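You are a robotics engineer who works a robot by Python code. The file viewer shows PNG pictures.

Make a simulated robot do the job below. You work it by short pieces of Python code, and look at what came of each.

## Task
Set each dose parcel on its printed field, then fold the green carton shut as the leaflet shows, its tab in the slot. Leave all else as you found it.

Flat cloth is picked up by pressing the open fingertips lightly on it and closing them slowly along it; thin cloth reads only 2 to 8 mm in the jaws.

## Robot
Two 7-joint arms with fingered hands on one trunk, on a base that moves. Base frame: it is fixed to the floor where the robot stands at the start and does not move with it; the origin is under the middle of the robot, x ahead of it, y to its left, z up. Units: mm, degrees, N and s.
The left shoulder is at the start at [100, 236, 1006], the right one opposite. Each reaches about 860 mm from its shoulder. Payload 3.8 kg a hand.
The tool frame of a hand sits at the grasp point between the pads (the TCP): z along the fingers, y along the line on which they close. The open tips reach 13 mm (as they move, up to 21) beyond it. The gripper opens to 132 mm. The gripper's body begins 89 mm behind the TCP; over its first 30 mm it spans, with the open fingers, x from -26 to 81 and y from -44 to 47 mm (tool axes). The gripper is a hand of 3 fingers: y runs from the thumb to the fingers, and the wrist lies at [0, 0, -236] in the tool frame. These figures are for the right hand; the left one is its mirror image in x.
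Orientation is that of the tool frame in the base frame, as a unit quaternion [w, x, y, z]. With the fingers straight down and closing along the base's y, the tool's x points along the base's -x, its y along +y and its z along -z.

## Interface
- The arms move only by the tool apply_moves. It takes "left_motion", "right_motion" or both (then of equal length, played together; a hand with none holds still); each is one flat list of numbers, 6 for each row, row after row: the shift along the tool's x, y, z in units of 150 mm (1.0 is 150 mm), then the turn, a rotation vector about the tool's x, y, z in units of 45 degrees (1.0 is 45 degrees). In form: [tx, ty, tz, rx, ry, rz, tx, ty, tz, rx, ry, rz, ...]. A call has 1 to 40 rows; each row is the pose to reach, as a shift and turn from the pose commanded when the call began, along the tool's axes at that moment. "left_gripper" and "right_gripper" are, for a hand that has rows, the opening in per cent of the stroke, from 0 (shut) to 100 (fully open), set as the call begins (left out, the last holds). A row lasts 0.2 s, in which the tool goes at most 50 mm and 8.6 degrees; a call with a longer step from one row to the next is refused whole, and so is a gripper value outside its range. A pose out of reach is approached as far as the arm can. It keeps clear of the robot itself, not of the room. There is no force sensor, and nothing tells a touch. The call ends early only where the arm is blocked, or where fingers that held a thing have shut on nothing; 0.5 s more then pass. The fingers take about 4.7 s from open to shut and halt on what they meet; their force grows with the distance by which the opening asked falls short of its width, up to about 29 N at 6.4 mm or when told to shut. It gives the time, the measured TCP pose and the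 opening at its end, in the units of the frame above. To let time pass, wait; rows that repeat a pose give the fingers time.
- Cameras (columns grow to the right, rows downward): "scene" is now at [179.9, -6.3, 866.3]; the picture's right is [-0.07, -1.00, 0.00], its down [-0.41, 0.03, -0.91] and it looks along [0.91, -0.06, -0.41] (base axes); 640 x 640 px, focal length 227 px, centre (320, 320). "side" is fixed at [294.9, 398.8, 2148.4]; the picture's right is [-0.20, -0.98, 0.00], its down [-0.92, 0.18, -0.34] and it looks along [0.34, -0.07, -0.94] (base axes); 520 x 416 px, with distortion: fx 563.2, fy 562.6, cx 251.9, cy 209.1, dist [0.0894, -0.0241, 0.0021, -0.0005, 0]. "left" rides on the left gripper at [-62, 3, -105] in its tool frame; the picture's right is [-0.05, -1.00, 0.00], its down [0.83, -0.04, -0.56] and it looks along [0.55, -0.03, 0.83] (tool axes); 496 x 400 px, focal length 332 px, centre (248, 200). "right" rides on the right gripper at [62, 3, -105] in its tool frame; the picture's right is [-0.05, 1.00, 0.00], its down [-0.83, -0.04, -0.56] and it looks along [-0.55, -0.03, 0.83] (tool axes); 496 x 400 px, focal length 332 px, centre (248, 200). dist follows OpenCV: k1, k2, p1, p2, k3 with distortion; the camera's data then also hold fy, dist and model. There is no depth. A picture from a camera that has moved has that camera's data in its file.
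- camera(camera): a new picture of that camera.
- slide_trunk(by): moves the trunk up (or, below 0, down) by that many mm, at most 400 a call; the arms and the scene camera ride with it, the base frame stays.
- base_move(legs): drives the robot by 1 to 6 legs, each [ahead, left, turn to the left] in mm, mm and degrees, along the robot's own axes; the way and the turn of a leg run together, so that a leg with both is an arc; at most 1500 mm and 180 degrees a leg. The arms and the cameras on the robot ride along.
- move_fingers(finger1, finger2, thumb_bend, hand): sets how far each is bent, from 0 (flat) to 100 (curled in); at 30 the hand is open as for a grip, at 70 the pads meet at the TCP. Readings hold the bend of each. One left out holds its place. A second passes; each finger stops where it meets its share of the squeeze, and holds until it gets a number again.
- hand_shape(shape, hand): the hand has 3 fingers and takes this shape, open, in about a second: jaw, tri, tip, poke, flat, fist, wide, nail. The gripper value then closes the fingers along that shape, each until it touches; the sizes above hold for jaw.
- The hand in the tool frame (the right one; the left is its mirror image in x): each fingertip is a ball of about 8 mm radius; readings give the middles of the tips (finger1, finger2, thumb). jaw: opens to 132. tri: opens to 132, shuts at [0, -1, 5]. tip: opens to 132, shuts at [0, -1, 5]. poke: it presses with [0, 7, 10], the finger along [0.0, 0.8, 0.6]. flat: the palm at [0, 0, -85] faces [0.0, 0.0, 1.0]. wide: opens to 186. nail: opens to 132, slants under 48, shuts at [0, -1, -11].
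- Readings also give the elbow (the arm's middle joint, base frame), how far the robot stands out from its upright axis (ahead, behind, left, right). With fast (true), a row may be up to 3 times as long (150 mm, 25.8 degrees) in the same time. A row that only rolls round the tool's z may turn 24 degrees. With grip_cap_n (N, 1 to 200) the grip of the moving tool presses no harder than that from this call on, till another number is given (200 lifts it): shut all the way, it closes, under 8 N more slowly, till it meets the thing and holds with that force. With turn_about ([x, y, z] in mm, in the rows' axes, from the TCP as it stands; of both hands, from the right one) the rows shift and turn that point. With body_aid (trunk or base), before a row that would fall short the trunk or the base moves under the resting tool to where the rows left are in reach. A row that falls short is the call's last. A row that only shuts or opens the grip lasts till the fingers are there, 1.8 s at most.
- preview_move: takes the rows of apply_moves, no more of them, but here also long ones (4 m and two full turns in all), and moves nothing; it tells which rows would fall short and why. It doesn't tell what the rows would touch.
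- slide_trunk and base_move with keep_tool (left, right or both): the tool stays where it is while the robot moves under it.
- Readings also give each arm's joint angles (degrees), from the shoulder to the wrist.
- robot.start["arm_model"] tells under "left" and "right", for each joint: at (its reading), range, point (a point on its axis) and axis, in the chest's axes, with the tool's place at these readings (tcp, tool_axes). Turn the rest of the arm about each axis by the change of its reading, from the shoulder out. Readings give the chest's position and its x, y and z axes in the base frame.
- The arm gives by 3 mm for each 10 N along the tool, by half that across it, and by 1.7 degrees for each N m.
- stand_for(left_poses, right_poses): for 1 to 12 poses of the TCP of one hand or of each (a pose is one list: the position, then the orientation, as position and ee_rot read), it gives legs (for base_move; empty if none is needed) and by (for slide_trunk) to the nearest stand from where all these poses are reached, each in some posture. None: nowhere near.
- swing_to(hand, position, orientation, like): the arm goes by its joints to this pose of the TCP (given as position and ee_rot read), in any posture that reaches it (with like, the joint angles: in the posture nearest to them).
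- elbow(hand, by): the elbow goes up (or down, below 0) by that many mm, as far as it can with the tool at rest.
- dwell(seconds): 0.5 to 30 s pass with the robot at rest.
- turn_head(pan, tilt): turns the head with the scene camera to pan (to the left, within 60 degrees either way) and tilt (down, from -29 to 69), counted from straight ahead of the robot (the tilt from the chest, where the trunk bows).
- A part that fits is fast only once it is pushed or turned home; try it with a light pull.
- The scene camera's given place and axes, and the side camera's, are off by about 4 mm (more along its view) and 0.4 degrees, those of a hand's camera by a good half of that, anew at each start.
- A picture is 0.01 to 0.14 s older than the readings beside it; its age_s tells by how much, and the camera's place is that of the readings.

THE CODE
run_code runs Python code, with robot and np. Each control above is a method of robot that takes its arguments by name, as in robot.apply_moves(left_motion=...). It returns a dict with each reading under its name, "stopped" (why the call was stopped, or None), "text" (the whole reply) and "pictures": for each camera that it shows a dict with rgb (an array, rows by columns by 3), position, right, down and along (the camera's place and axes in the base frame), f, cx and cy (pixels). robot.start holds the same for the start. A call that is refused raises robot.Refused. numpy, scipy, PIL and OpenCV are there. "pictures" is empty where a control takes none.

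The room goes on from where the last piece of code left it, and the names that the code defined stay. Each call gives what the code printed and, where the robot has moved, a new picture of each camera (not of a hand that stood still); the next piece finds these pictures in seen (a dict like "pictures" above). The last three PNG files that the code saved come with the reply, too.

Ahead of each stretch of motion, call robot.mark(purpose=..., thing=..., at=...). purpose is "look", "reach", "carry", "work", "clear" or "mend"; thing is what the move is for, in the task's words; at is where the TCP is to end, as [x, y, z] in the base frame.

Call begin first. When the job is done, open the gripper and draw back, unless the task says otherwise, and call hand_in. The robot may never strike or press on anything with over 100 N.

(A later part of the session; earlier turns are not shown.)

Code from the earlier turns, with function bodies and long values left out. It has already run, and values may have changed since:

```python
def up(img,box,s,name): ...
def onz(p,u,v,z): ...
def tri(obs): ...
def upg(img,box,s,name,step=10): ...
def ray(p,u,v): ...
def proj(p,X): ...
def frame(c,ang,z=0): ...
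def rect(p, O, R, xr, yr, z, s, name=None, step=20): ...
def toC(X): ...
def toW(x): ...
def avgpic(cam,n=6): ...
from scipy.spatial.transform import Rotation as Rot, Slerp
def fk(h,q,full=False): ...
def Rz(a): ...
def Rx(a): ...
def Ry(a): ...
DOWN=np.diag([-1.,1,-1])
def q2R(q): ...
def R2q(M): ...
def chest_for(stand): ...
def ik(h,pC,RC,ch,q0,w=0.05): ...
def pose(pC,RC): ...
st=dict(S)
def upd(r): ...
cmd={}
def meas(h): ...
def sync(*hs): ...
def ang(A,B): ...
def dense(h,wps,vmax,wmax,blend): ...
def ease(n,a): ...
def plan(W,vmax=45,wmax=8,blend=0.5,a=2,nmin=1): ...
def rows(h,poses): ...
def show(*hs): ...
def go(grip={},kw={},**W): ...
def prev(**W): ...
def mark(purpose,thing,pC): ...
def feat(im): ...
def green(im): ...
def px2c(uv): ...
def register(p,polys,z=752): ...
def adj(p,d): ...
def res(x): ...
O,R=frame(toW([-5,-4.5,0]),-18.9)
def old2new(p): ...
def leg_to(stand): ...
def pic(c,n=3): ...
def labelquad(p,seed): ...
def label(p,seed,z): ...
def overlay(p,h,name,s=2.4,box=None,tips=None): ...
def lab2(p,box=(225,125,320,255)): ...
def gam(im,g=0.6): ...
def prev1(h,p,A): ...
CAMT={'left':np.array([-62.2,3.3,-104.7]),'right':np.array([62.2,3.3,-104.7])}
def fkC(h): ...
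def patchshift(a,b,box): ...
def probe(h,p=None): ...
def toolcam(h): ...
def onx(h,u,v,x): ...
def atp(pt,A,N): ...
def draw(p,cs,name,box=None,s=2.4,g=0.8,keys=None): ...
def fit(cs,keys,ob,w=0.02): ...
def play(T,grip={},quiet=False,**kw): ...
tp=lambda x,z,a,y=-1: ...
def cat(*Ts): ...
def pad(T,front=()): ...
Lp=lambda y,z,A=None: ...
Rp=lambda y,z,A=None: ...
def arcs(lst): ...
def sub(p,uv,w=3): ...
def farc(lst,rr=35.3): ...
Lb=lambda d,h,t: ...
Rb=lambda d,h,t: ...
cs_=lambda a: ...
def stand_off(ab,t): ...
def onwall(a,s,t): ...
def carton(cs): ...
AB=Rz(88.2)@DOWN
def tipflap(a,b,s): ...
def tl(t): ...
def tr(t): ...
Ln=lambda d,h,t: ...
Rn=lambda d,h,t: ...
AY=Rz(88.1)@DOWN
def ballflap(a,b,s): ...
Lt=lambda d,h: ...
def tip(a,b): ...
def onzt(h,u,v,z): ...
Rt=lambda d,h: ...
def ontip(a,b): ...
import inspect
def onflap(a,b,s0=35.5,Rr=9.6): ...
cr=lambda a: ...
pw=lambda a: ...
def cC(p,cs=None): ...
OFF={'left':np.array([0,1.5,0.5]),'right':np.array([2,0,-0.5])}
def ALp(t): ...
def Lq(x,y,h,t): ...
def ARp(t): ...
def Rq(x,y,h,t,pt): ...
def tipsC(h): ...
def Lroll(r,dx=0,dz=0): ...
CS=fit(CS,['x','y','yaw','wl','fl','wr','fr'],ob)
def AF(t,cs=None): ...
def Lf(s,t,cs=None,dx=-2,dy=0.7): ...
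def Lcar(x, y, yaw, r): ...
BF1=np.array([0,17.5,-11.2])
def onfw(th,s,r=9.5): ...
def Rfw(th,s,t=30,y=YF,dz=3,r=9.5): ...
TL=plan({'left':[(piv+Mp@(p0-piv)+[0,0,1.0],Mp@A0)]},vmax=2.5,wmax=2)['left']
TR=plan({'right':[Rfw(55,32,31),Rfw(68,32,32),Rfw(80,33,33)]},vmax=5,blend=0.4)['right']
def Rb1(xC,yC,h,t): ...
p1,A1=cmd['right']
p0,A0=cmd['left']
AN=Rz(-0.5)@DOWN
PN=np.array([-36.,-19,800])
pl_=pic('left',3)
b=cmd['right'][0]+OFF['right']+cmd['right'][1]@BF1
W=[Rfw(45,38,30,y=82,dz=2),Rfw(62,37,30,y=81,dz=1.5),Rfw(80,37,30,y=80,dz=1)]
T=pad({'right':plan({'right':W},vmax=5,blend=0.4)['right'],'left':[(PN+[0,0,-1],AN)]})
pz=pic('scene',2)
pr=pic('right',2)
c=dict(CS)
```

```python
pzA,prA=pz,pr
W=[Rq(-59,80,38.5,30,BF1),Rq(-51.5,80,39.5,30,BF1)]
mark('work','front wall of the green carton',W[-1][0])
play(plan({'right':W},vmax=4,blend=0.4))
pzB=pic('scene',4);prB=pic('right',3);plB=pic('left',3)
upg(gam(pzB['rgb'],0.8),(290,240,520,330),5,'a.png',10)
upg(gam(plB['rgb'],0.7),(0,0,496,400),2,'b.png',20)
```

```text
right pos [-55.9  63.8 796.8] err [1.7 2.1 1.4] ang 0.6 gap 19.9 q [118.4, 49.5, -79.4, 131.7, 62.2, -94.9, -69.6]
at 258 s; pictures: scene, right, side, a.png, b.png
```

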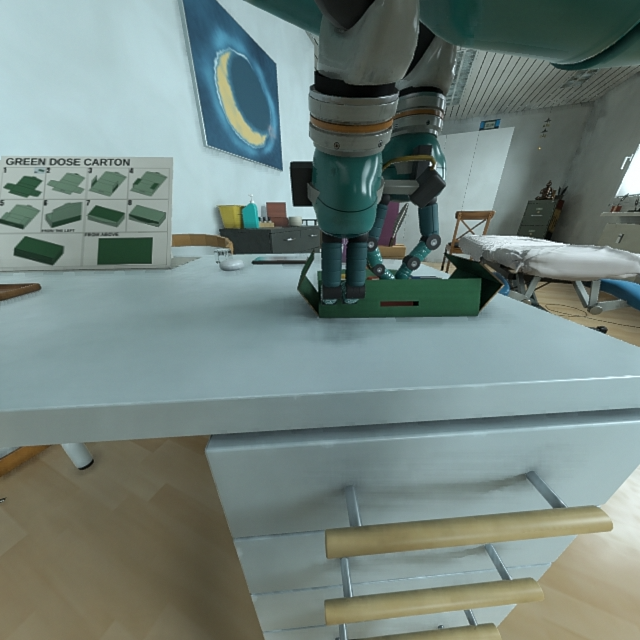

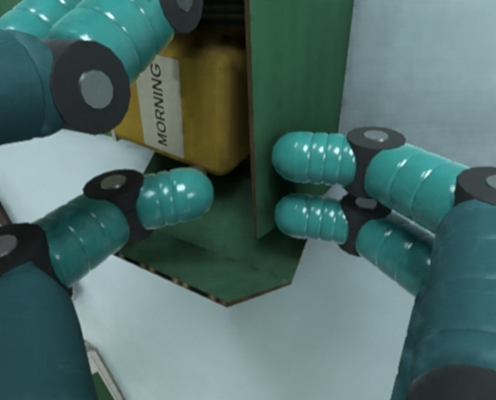

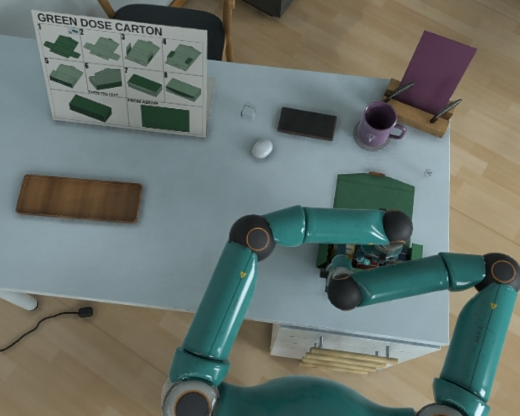

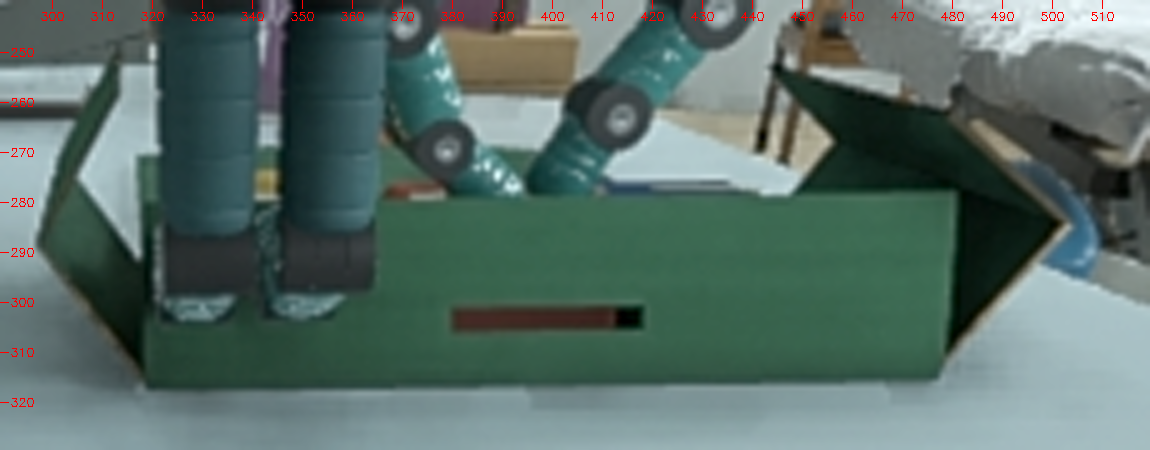

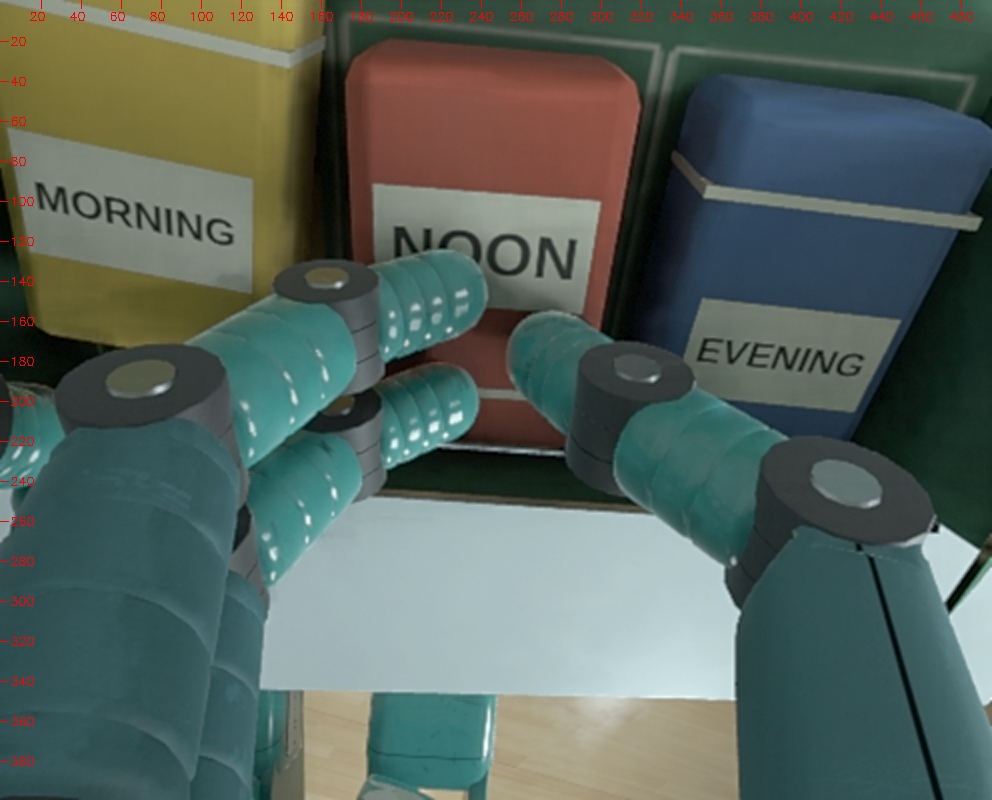

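```python
DIM=dict(xf=53.5,Lfw=46.5,s0=13.5,s1=19.5,xb=53.5,Lbw=47.5,Llid=106.5,Lflap=29.7,Lend=14,Ltab=13,hw=102.5)
def _carton0(cs):
    g=lambda k:cs.get(k,DIM.get(k,0.));z0=cs.get('z',757.3);w=g('hw')
    def chain(s0,Ls,As):
        o=[np.array([s0,0.])];a=0;dirs=[]
        for L,A in zip(Ls,As):
            a+=np.radians(A);d=np.array([np.cos(a),np.sin(a)]);dirs.append(d);o.append(o[-1]+L*d)
        return o,dirs
    Pn={}
    Pn['base']=[(-g('xf'),-101.5,0),(g('xb'),-101.5,0),(g('xb'),101.5,0),(-g('xf'),101.5,0)]
    o,d=chain(g('xb'),[g('Lbw'),g('Llid'),g('Lflap'),g('Ltab')],[g('bw'),g('lid'),g('flap'),g('tab')]);X=lambda p,y:(p[0],y,p[1])
    Pn['bw']=[X(o[0],-w),X(o[1],-w),X(o[1],w),X(o[0],w)]
    Pn['lid']=[X(o[1],-w),X(o[2],-w),X(o[2],w),X(o[1],w)]
    Pn['flap']=[X(o[2],-w),X(o[2]+g('Lend')*d[2],-w),X(o[3],-35),X(o[3],35),X(o[2]+g('Lend')*d[2],w),X(o[2],w)]
    Pn['tab']=[X(o[3],-22),X(o[3]+6.3*d[3],-22),X(o[4],-16.5),X(o[4],16.5),X(o[3]+6.3*d[3],22),X(o[3],22)]
    o,d=chain(g('xf'),[g('Lfw')],[g('fw')]);X=lambda p,y:(-p[0],y,p[1])
    Pn['fw']=[X(o[0],-w),X(o[1],-w),X(o[1],w),X(o[0],w)]
    Pn['slot']=[X(o[0]+g('s0')*d[0],-24.5),X(o[0]+g('s1')*d[0],-24.5),X(o[0]+g('s1')*d[0],24.5),X(o[0]+g('s0')*d[0],24.5)]
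    for s,k in((1,'l'),(-1,'r')):
        o,d=chain(101.5,[46.5,39.5],[g('w'+k),g('f'+k)]);X=lambda p,x:(x,s*p[0],p[1])
        Pn['w'+k]=[X(o[0],-50.7),X(o[1],-50.7),X(o[1],50.7),X(o[0],50.7)]
        Pn['f'+k]=[X(o[1],-50.7),X(o[2],-42.5),X(o[2],42.5),X(o[1],50.7)]
    return {k:np.array(v,float)@Rz(g('yaw')).T+np.array([g('x'),g('y'),z0]) for k,v in Pn.items()}
c=dict(CS);c.update(DIM);c.update(fw=105)
ob=[(pzB,'fw',0,(477,315)),(pzB,'fw',3,(318.5,317)),(pzB,'fw',1,(480.7,277.6)),(pzB,'slot',0,(418,305.4)),(pzB,'slot',1,(418,301)),(pzB,'slot',2,(380,301.3)),(pzB,'slot',3,(380,305.8)),
(pzB,'wr',1,(503,284)),(pzB,'wl',1,(297.3,288.3)),(pzB,'fl',2,(313.5,250)),(pzB,'fr',2,(444.5,253)),(prB,'fw',2,(256,238)),(prB,'wl',1,(292,284)),(prB,'fl',1,(228,305))]
c=fit(c,['x','y','z','yaw','fw','wl','fl','xf','Lfw','s0','s1','hw'],ob,w=0.1)
```

```text
{'x': -28.1, 'y': -19.2, 'yaw': -2.3, 'flap': 0, 'tab': 94.8, 'wr': 60, 'fr': 81, 'wl': 55.0, 'fl': 65.4, 'roll': 0, 'xf': 51.9, 'Lfw': 47.4, 's0': 13.4, 's1': 19.0, 'xb': 53.5, 'Lbw': 47.5, 'Llid': 106.5, 'Lflap': 29.7, 'Lend': 14, 'Ltab': 13, 'hw': 102.2, 'fw': 106.5, 'z': 756.1} rms 0.40
at 258 s; pictures: none, as the robot has not moved
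```

```python
DIM.update(xf=52,Lfw=47.4,s0=13.4,s1=19,hw=102.2,xb=52,Lbw=49)
CS.update(x=-28.1,y=-19.2,yaw=-2.3,wl=55,fl=65.4,fw=53)
W=[Rq(-66,80,38,30,BF1),Rq(-88,80,34,30,BF1),Rq(-100,80,48,28,BF1),Rq(-100,78,70,25,BF1)]
mark('clear','front wall of the green carton',W[-1][0])
play(plan({'right':W},vmax=10,blend=0.5),quiet=True)
AY=Rz(CS['yaw']+90)@DOWN;AB=AY
PL=cC((40,133,100))
TL=plan({'left':[(PN+[0,0,30],AN),(np.array([0,45,860.]),Rz(30)@DOWN),(PL,AY)]},vmax=16,wmax=8,blend=0.6)['left']
PR=cC((0,-62,100))
TR=plan({'right':[(np.array([-95,0,850.]),ARp(12)),(PR,AB)]},vmax=18,wmax=5,blend=0.8)['right']
T=pad({'left':TL,'right':[cmd['right']]*(len(TL)-4)+TR});print(len(TL),len(TR))
mark('mend','left side wall and EVENING parcel',PL)
play({h:T[h][:3] for h in T},quiet=True)
play({h:T[h][3:] for h in T},grip={'left':68})
pz=pic('scene',3);pr=pic('right',3);pl_=pic('left',3)
draw(pz,CS,'a.png',(275,215,545,365),4,keys=['wl','fl','fw','wr','fr','slot'])
draw(pr,CS,'b.png',None,2.0)
```

```text
STOPPED: stopped in row 10 (left hand): the held thing left the tool; the commanded pose is now the measured one
right pos [-105.1   63.6  825.2] err [1.2 1.7 1.2] ang 0.6 gap 19.8 q [122.2, 49.0, -74.3, 136.3, 74.8, -98.1, -64.1]
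Traceback (most recent call last):
  File "code110", line 5, in <module>
    play(plan({'right':W},vmax=10,blend=0.5),quiet=True)
    ~~~~^^^^^^^^^^^^^^^^^^^^^^^^^^^^^^^^^^^^^^^^^^^^^^^^
  File "code42", line 17, in play
    show(*T);sync(*T);raise RuntimeError(str(ex))
                      ^^^^^^^^^^^^^^^^^^^^^^^^^^^
RuntimeError: ['stopped in row 10 (left hand): the held thing left the tool; the commanded pose is now the measured one']
at 261 s; pictures: scene, right, side
```

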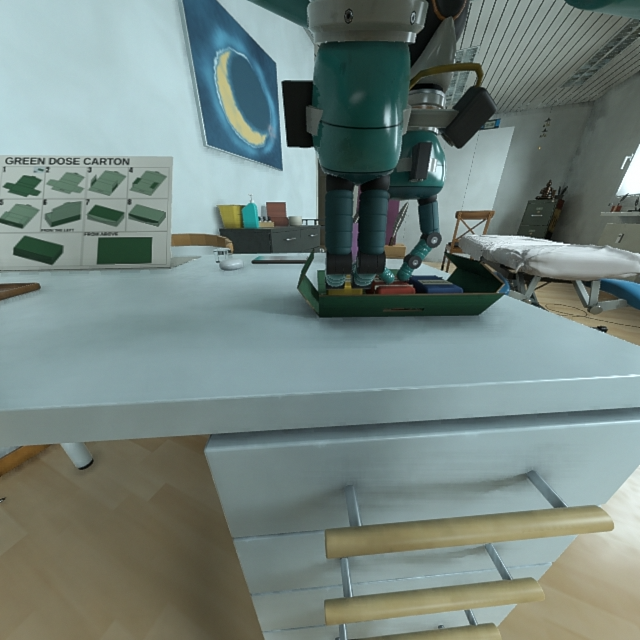

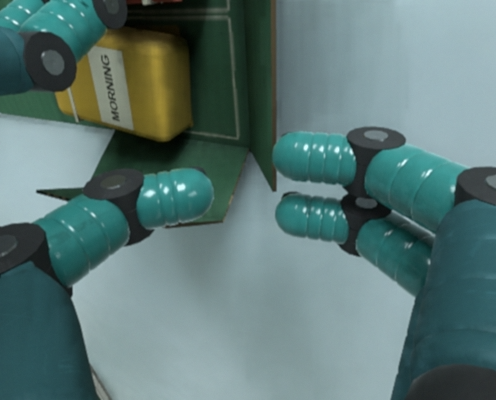

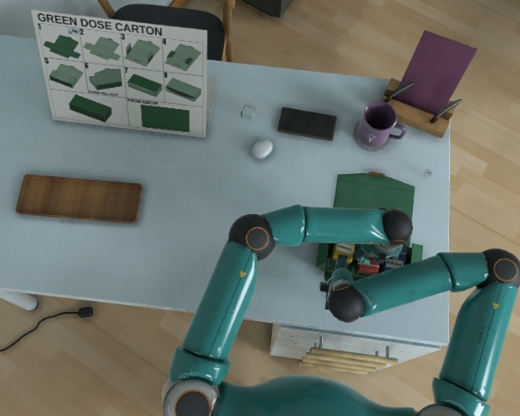

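```python
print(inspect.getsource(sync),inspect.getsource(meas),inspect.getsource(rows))
sync('left');probe('left');probe('right')
LOG={'left':[],'right':[]}
def logfree(*hs):
    for h in hs:
        p=avgpic(h,1);c=toC(p['position'])-cmd[h][1]@CAMT[h]
        e=np.r_[(meas(h)[0]+fkC(h)[0]+c)/3-cmd[h][0],np.degrees(Rot.from_matrix(meas(h)[1]@cmd[h][1].T).as_rotvec())]
        LOG[h].append(e);print(h,'err',np.round(e,1),'cam',np.round(c-cmd[h][0],1),'mean',np.round(np.mean(LOG[h],0),1))
AY=Rz(CS['yaw']+90)@DOWN;AB=AY
PL=cC((40,133,100))
TL=plan({'left':[(cmd['left'][0]+[0,0,28],AN),(np.array([0,45,860.]),Rz(30)@DOWN),(PL,AY)]},vmax=16,wmax=8,blend=0.6)['left']
PR=cC((0,-62,100))
TR=plan({'right':[(np.array([-95,0,850.]),ARp(12)),(PR,AB)]},vmax=18,wmax=5,blend=0.8)['right']
T=pad({'left':TL,'right':[cmd['right']]*(len(TL)-4)+TR});print(len(TL),len(TR))
mark('mend','left side wall and EVENING parcel',PL)
play({'left':T['left'][:2]},quiet=True)
play({h:T[h][2:] for h in T},grip={'left':68})
logfree('left','right')
pz=pic('scene',3);pr=pic('right',3);pl_=pic('left',3)
draw(pz,CS,'a.png',(275,215,545,365),4,keys=['wl','fl','fw','wr','fr','slot'])
draw(pr,CS,'b.png',None,2.0);draw(pl_,CS,'c.png',None,2.0)
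```

```text
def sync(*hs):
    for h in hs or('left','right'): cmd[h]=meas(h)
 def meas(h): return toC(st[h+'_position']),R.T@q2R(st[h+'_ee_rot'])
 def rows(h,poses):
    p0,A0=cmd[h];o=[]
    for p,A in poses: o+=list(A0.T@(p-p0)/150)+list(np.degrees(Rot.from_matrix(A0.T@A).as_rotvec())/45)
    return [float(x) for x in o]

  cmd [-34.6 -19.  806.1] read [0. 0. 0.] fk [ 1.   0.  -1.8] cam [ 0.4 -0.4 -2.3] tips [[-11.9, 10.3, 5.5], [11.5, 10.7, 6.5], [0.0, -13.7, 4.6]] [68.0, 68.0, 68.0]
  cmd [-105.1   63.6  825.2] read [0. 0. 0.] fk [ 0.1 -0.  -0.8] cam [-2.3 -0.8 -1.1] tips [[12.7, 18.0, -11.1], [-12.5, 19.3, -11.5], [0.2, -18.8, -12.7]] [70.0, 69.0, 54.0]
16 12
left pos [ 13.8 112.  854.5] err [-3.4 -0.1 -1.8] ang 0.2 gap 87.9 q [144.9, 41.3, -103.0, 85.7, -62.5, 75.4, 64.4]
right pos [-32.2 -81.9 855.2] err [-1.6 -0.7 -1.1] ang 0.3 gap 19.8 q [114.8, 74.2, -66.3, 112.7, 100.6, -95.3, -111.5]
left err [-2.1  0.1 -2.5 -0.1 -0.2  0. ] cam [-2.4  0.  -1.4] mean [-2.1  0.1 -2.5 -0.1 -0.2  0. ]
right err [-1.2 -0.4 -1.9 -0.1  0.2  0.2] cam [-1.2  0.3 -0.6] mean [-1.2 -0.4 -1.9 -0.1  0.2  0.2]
at 267 s; pictures: scene, right, left, side, a.png, b.png, c.png
```

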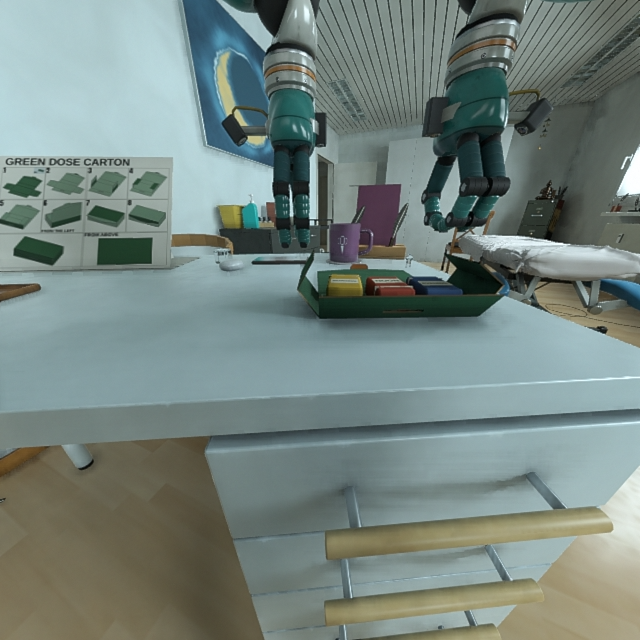

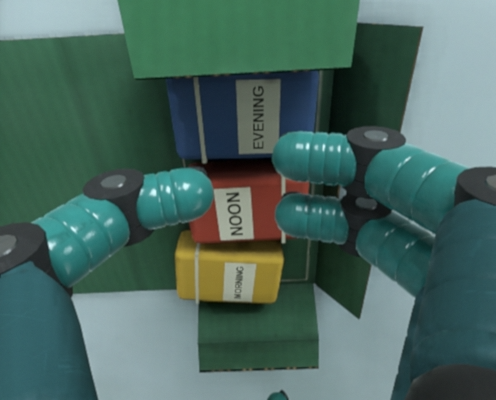

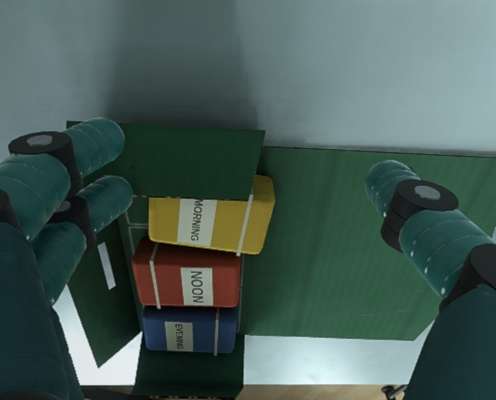

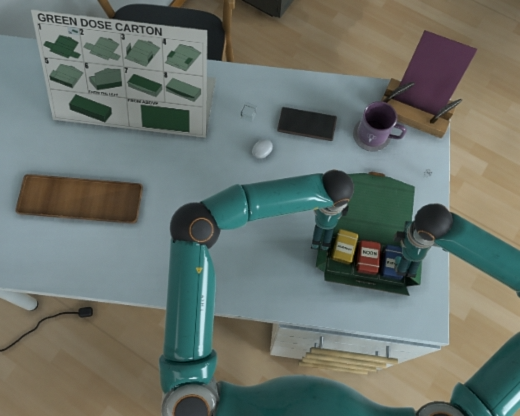

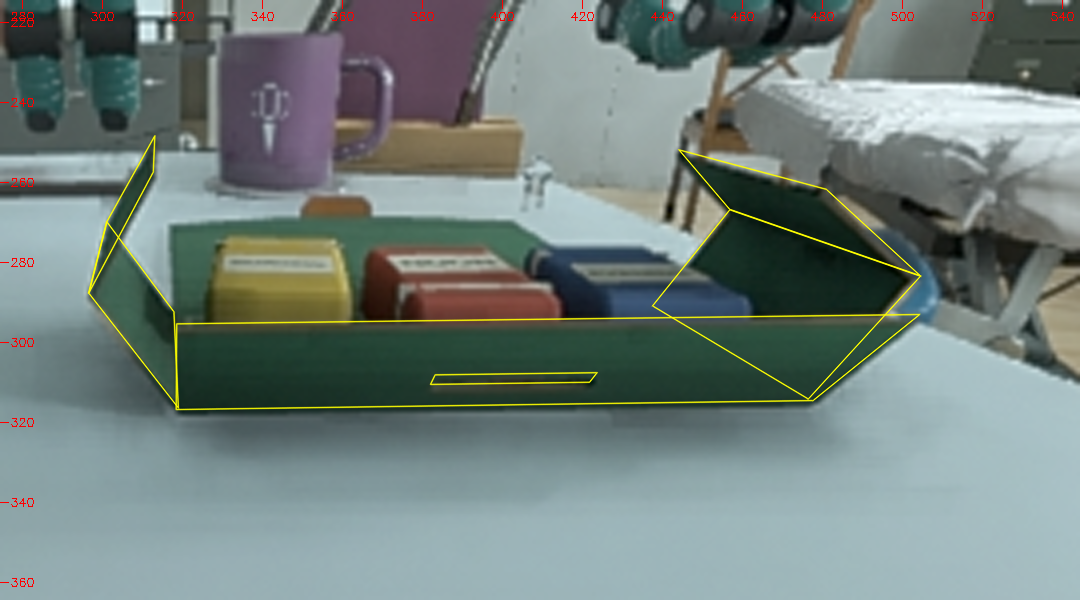

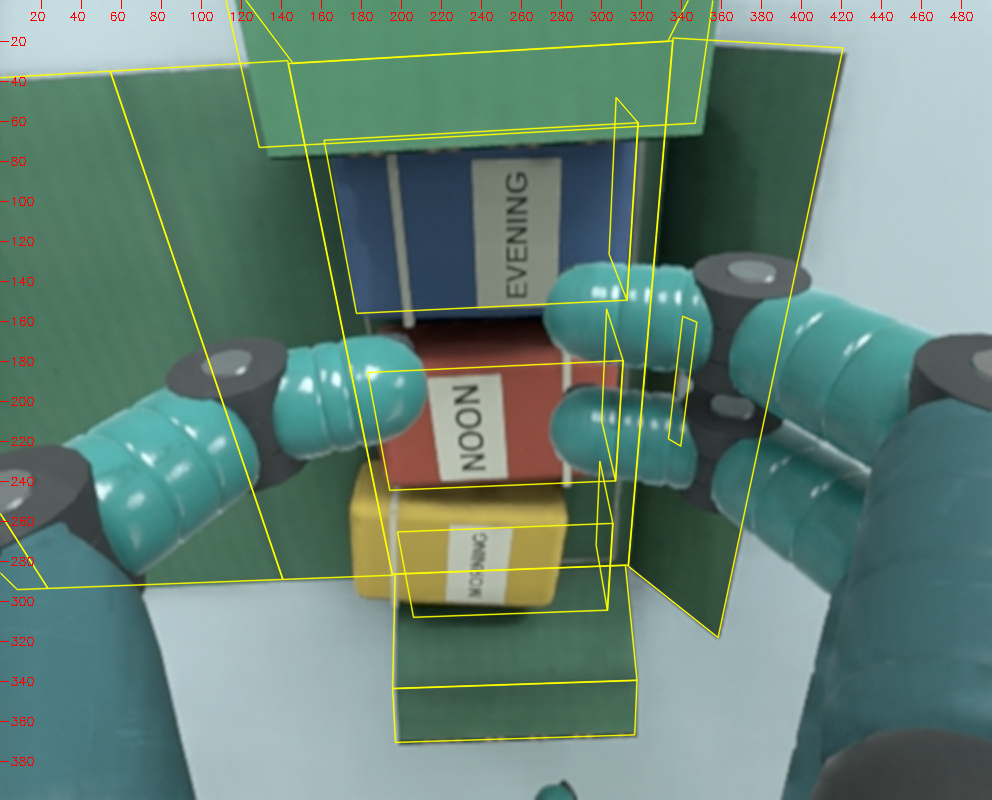

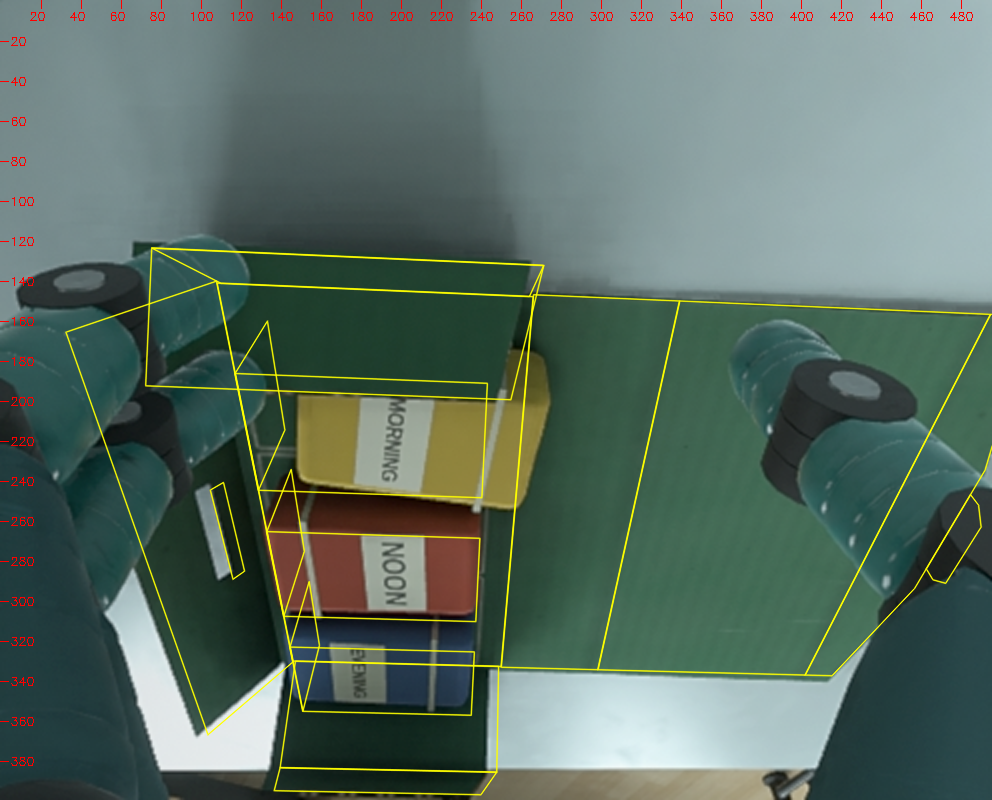

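```python
cmd['left']=(cmd['left'][0]+[-2.1,0.1,-2],cmd['left'][1]);cmd['right']=(cmd['right'][0]+[-1.2,-0.2,-1.4],cmd['right'][1])
LOG={'left':[],'right':[]};OFF={'left':np.zeros(3),'right':np.zeros(3)}
FI=np.array([12.2,53,5]);ALr=Rz(CS['yaw'])@Rx(8)@Rz(90)@DOWN
Lg=lambda d,h:atp(cC((-5,101.5+d,h)),ALr,FI)
def onfl(a,b,s0=35.5,Rr=9.5): return cr(a)+(s0-8.5*np.radians(a+b-120.4))*cs_(a+b)+Rr*cs_(a+b-90)
FP=[(55,65.4),(60,70),(63,82),(62,97),(59,110),(56,121)]
print([np.round(onfl(*e),1) for e in FP])
PA=cC((0,-63,31))
mark('mend','left side flap of the green carton',Lg(*onfl(*FP[-1]))[0])
play(plan({'right':[(PA+[0,0,12],AB),(PA,AB)],'left':[Lg(*(onfl(*FP[0])+[5,4]))]},vmax=9,a=3),grip={'right':12},quiet=True)
play(plan({'left':[Lg(*onfl(*e)) for e in FP]},vmax=7,blend=0.2))
probe('right')
pz=pic('scene',3);c=dict(CS);c.update(wl=56,fl=121)
draw(pz,c,'a.png',(270,235,380,335),8,keys=['wl','fl'])
```

```text
[array([16.9, 74. ]), array([ 8.6, 73. ]), array([ 0.5, 68. ]), array([-2.6, 61.1]), array([-2. , 55.1]), array([-0.6, 50. ])]
left pos [ 25.4  89.8 813.6] err [ 1.  -1.3  0.7] ang 0.3 gap 87.6 q [142.1, 30.0, -105.6, 75.3, -64.7, 79.2, 64.8]
  cmd [-30.6 -82.1 787.3] read [-0.2 -0.3  0.9] fk [ 1.5  0.4 -2.2] cam [ 1.  -1.2 -0.1] tips [[12.1, 16.2, -11.1], [-12.8, 15.9, -10.5], [0.4, -17.2, -11.4]] [71.0, 71.0, 55.0]
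at 272 s; pictures: scene, right, left, side, a.png
```

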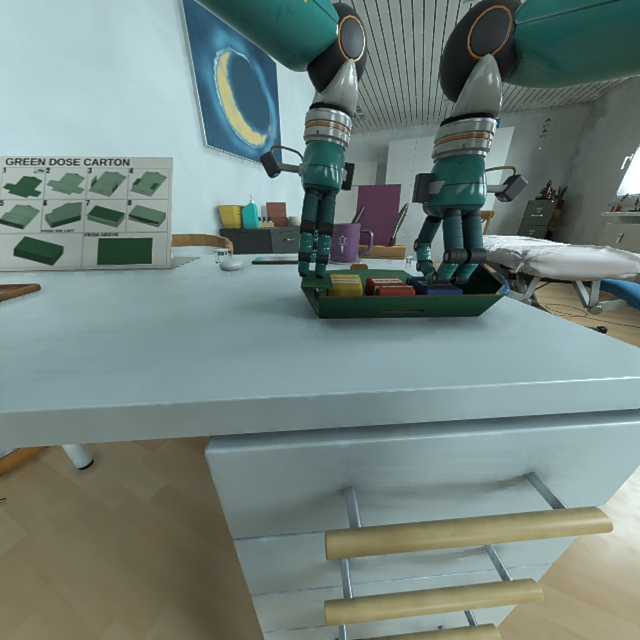

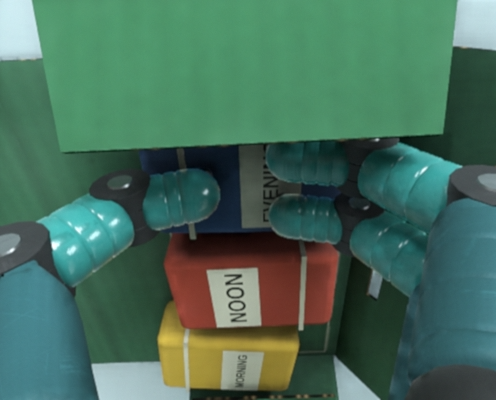

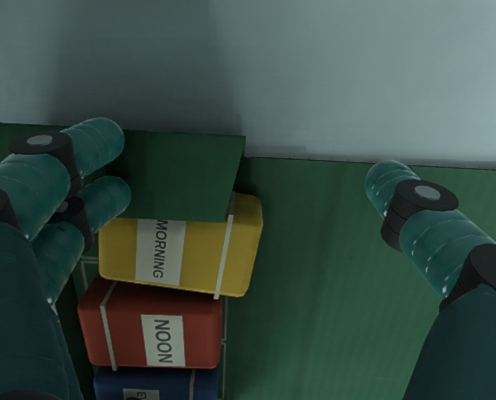

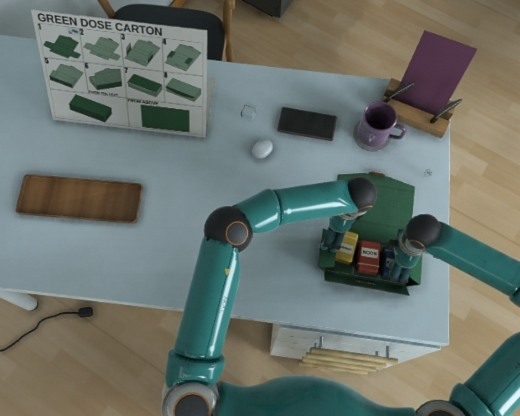

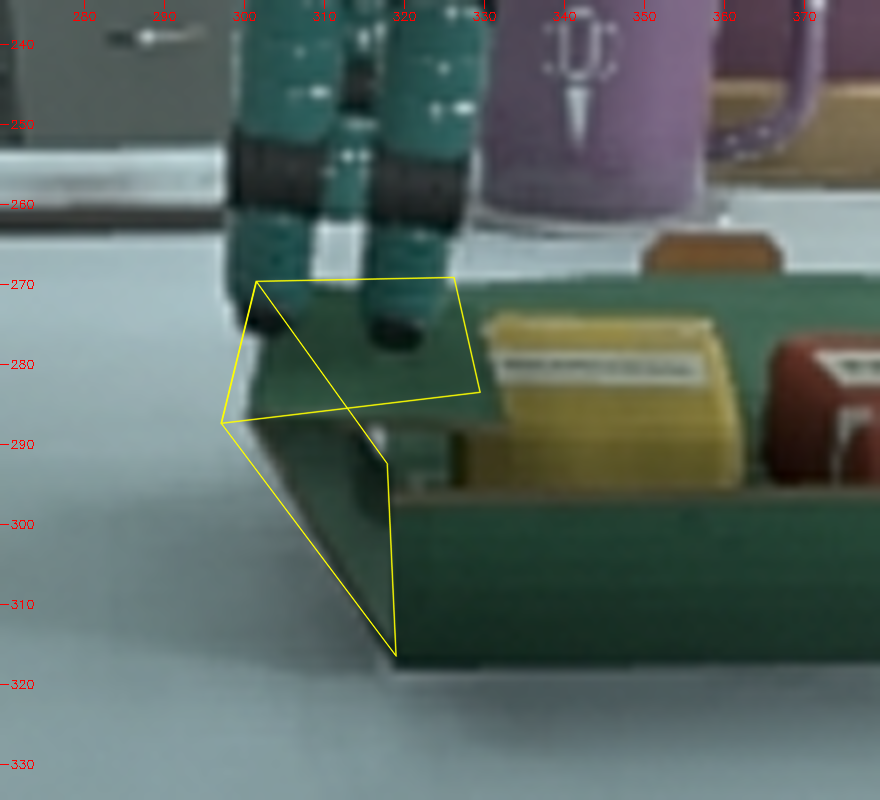

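```python
pw=lambda a:np.array([0,0.5])+41*cs_(a)+9.5*cs_(a-90)
W=[Lg(7,47.5),Lg(7,44),Lg(5,52),Lg(6,68),Lg(22,76),Lg(42,58),Lg(42,38)]+[Lg(*(cr(a)+[10.5,-3])) for a in (55,66,78,90)]+[Lg(*pw(100)),Lg(*pw(108))]
mark('mend','left side wall of the green carton',W[-1][0])
T=pad({'left':plan({'left':W},vmax=11,blend=0.25)['left'],'right':[(PA+[0,0,-1.3],AB),(PA+[0,0,-2.5],AB)]})
play(T);probe('right')
pz=pic('scene',3);c=dict(CS);c.update(wl=108,fl=70)
draw(pz,c,'a.png',(280,235,390,335),8,keys=['wl','fl','fw'])
```

```text
left pos [ 23.5  87.9 806. ] err [-0.7 -0.1  0.6] ang 0.2 gap 87.5 q [142.3, 29.4, -106.4, 75.4, -64.4, 78.3, 65.1]
right pos [-30.5 -81.5 786.1] err [0.1 0.6 1.3] ang 0.2 gap 16.7 q [107.5, 72.9, -68.6, 114.1, 93.1, -88.9, -111.2]
  cmd [-30.6 -82.1 784.8] read [0.1 0.6 1.3] fk [2.2 0.3 1.6] cam [ 1.7 -0.4  2.3] tips [[12.1, 16.2, -11.1], [-12.8, 15.9, -10.5], [0.4, -17.2, -11.4]] [71.0, 71.0, 55.0]
at 276 s; pictures: scene, left, side, a.png
```

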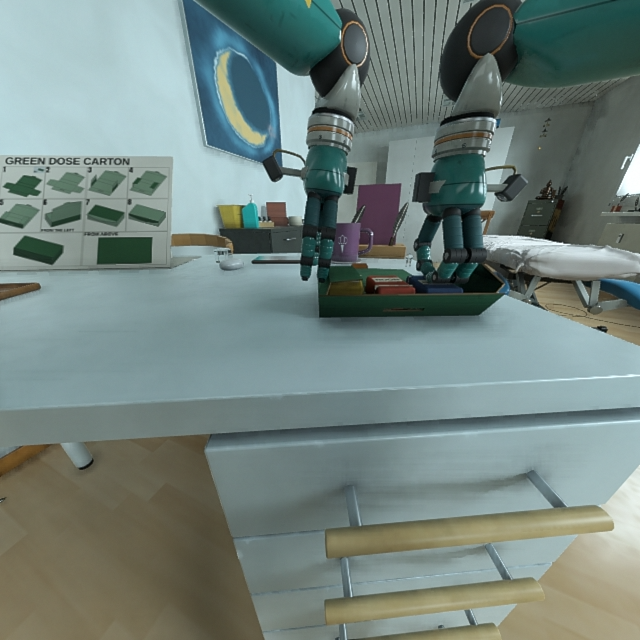

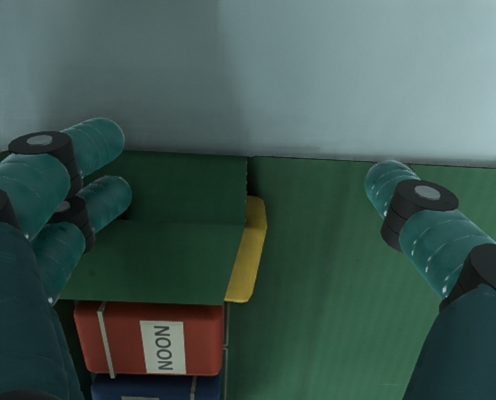

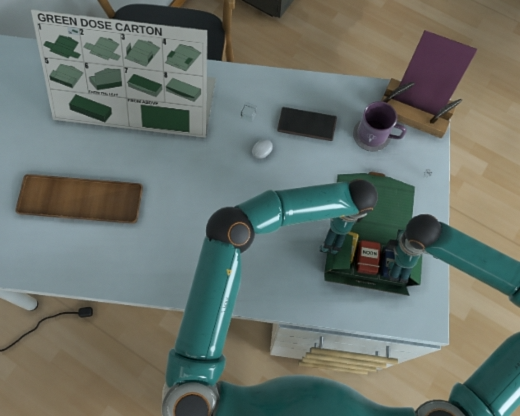

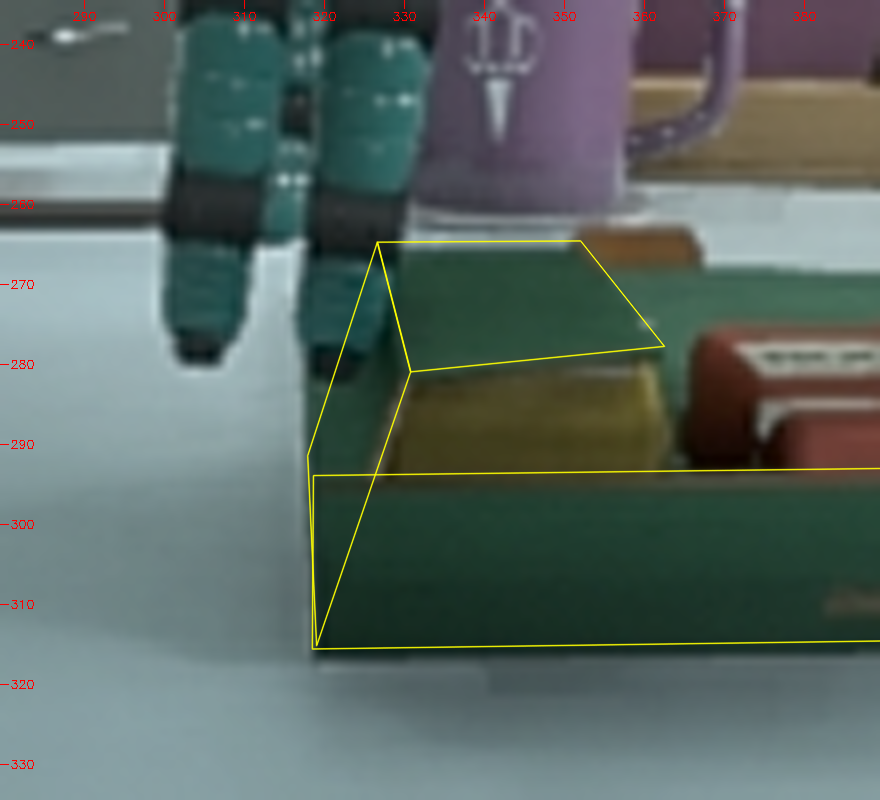

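```python
q=pw(112)
play(plan({'left':[Lg(*q)]},vmax=3),quiet=True)
AM_=Rz(CS['yaw']+90-6)@DOWN
W=[Lg(12,48),Lg(28,62),Lg(24,86),(cC((30,85,98)),AY),(cC((17,60,88)),AM_)]
mark('mend','MORNING parcel',W[-1][0])
play(plan({'left':W},vmax=15,blend=0.5));logfree('left')
pz=pic('scene',3);pl_=pic('left',3);pr=pic('right',3);c=dict(CS);c.update(wl=63,fl=72)
draw(pz,c,'a.png',(280,235,390,335),8,keys=['wl','fl','fw'])
draw(pl_,c,'b.png',None,2.0,keys=['wl','fl','topN','topY','base','fw'])
```

```text
left pos [ -9.5  37.5 845.3] err [-0.8 -2.6  1. ] ang 0.2 gap 89.9 q [145.3, 30.2, -101.3, 79.9, -61.3, 75.2, 63.9]
left err [-0.2 -1.9 -0.2 -0.1  0.1 -0.1] cam [-0.7 -1.7 -0.6] mean [-0.2 -1.9 -0.2 -0.1  0.1 -0.1]
at 279 s; pictures: scene, left, side, a.png, b.png
```

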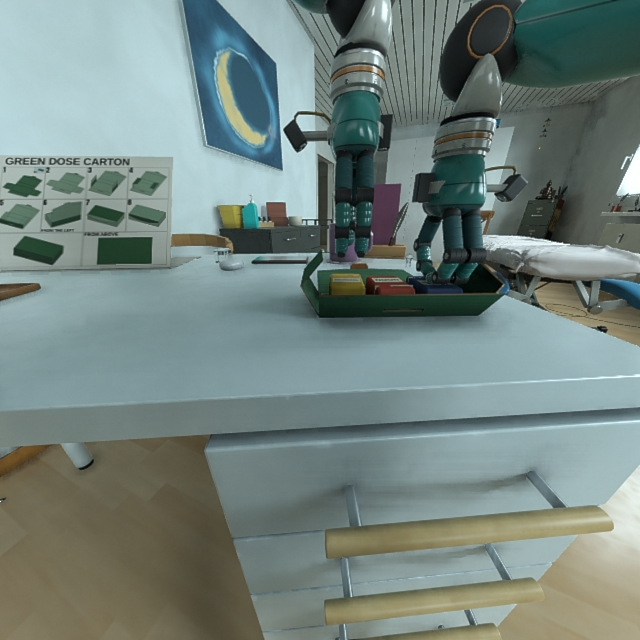

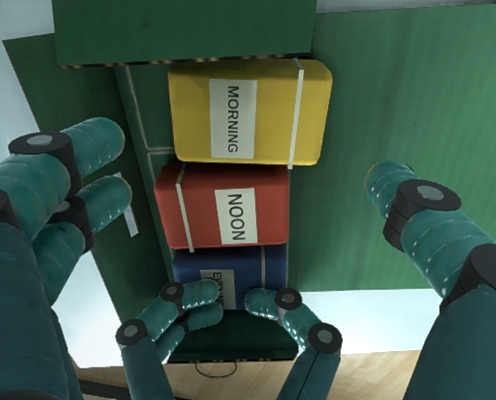

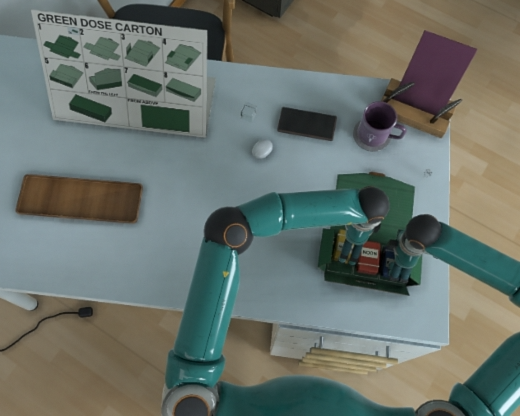

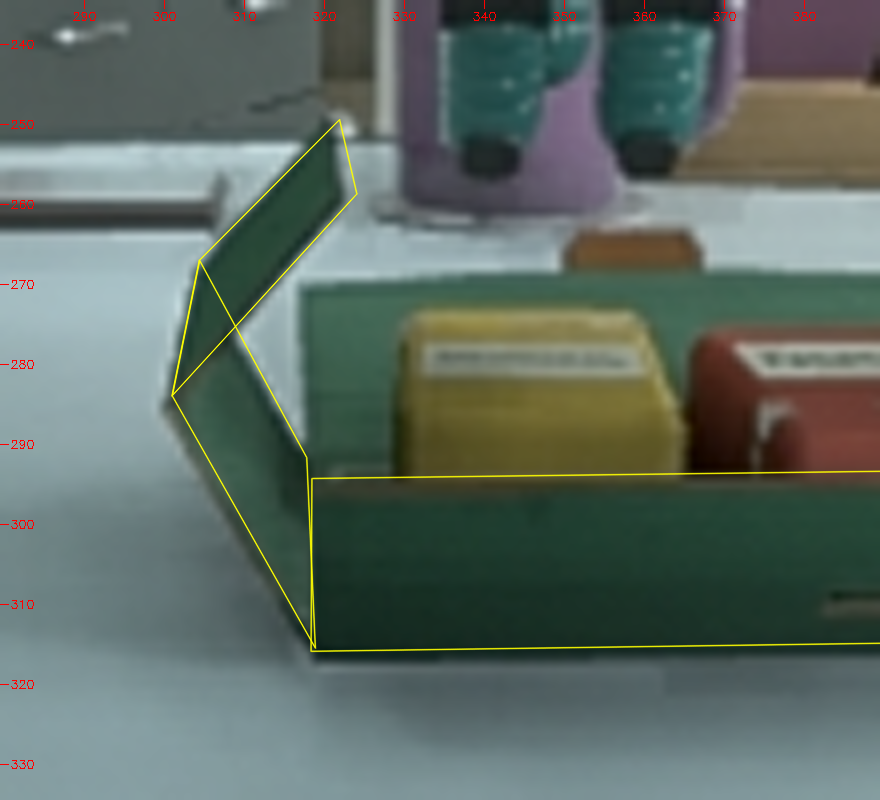

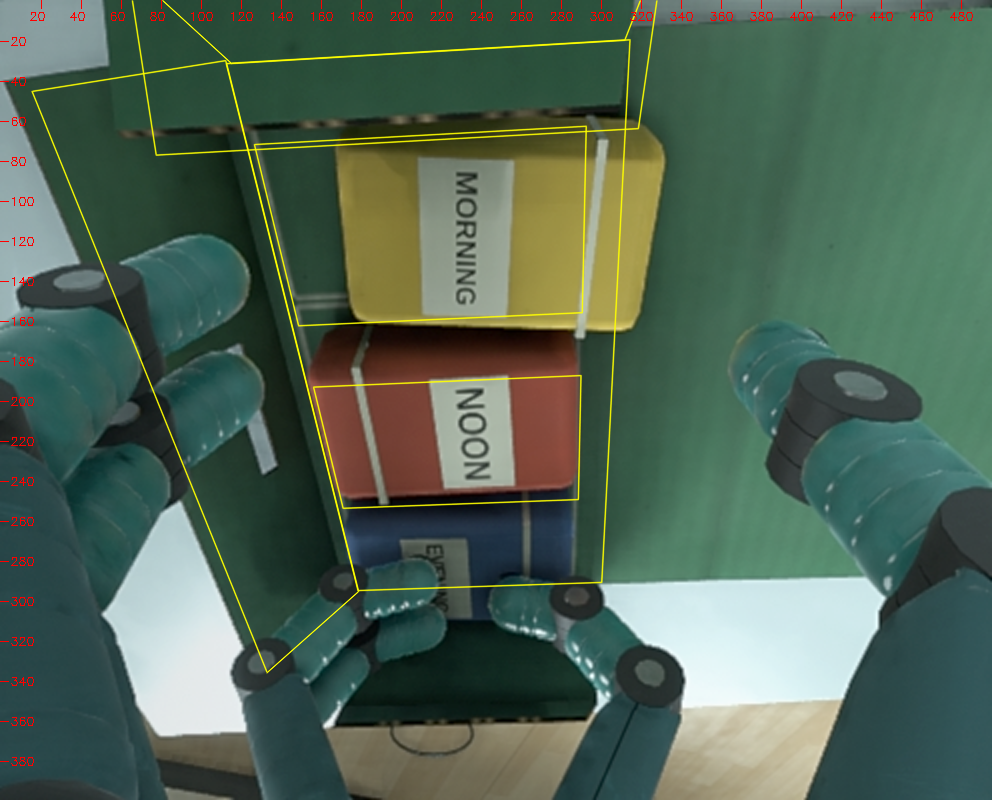

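```python
CS.update(wl=62,fl=70.5)
cl=fit(CS,['x','y','z','yaw'],[(pl_,'fw',2,(2,40)),(pl_,'fl',1,(59,67)),(pl_,'fl',2,(311,55)),(pl_,'base',1,(298,291)),(pl_,'fr',2,(296,359))],w=0.3)
zt=cl['z']+33.5
def onzC(p,uv,z):
    o=toC(p['position']);d=R.T@(np.array(p['along'])+np.array(p['right'])*(uv[0]-p['cx'])/p['f']+np.array(p['down'])*(uv[1]-p['cy'])/p['f']);return o+d*(z-o[2])/d[2]
loc=lambda P,c:(Rz(-c['yaw'])@(P-np.array([c['x'],c['y'],0])))[:2]
for nm,uvs in(('Ylabel',[(208,78),(256,79.5),(252.5,157),(210,155.5)]),('Nlabel',[(213.5,189.5),(253.5,187.5),(256.5,241.5),(221,243)]),('Yends',[(168,85),(174,150),(331,85),(321,150)]),('Nends',[(155,195),(169,243),(288,190),(287,238)])):
    Q=np.array([loc(onzC(pl_,u,zt),cl) for u in uvs]);print(nm,np.round(Q,1).tolist(),np.round(Q.mean(0),1))
```

```text
{'x': -31.2, 'y': -17.0, 'yaw': -2.2, 'flap': 0, 'tab': 94.8, 'wr': 60, 'fr': 81, 'wl': 62, 'fl': 70.5, 'roll': 0, 'fw': 53, 'z': 759.5} rms 1.12
Ylabel [[2.4, 82.1], [24.1, 80.3], [20.7, 41.6], [-1.2, 43.6]] [11.5 61.9]
Nlabel [[-1.7, 22.9], [20.4, 23.0], [20.4, -16.0], [-1.5, -16.0]] [9.4 3.5]
Yends [[-16.2, 80.0], [-19.3, 47.6], [58.2, 76.0], [55.8, 43.7]] [19.6 61.8]
Nends [[-34.8, 21.0], [-33.5, -14.4], [39.3, 20.4], [39.1, -14.1]] [2.5 3.2]
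at 279 s; pictures: none, as the robot has not moved
```

```python
AM_=Rz(cl['yaw']+90-5)@DOWN;AY=Rz(cl['yaw']+90)@DOWN
dy=np.array([0,1.2,0])
PG=cC((19.6,61.3,26),cl)+dy
mark('mend','MORNING parcel',PG)
play(plan({'left':[(PG,AM_)],'right':[(PA+[0,3,25],AB),(cC((10,-66,100)),AB)]},vmax=12,blend=0.5),quiet=True)
play({'left':[cmd['left']]*2},grip={'left':45},grip_cap_n=10)
print(st['left_fingertips'])
PT=cC((0.8,65,26),cl)+dy
mark('carry','MORNING parcel',PT)
play(plan({'left':[(PG+[-2,0,2.5],AM_),(PT+[2,0,2.5],AY),(PT,AY)],'right':[(np.array([40,-100,865.]),AB)]},vmax=12,blend=0.2,nmin=7))
pl_=pic('left',3);pr=pic('right',3)
draw(pl_,cl,'a.png',None,2.0,keys=['topN','topY','base']);draw(pr,CS,'b.png',None,2.0,keys=['topN','topY','topB','base','bw','lid','flap','tab'])
```

```text
left pos [ -8.9  44.2 781.1] err [ 0.3 -0.6 -1.2] ang 0.3 gap 73.8 q [140.5, 29.1, -104.3, 82.1, -65.5, 69.1, 66.9]
[[-12.2, 43.3, 6.1], [11.9, 43.6, 5.2], [0.4, -47.3, 3.5]]
left pos [-26.4  47.2 782.5] err [ 1.6 -1.9  0.2] ang 0.2 gap 73.3 q [142.0, 30.7, -105.1, 87.5, -65.8, 67.1, 75.5]
right pos [  38.9 -100.9  865.2] err [-1.1 -0.9  0.2] ang 0.2 gap 16.4 q [115.9, 69.1, -66.2, 94.7, 97.7, -98.4, -124.4]
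at 285 s; pictures: scene, right, left, side, a.png, b.png
```

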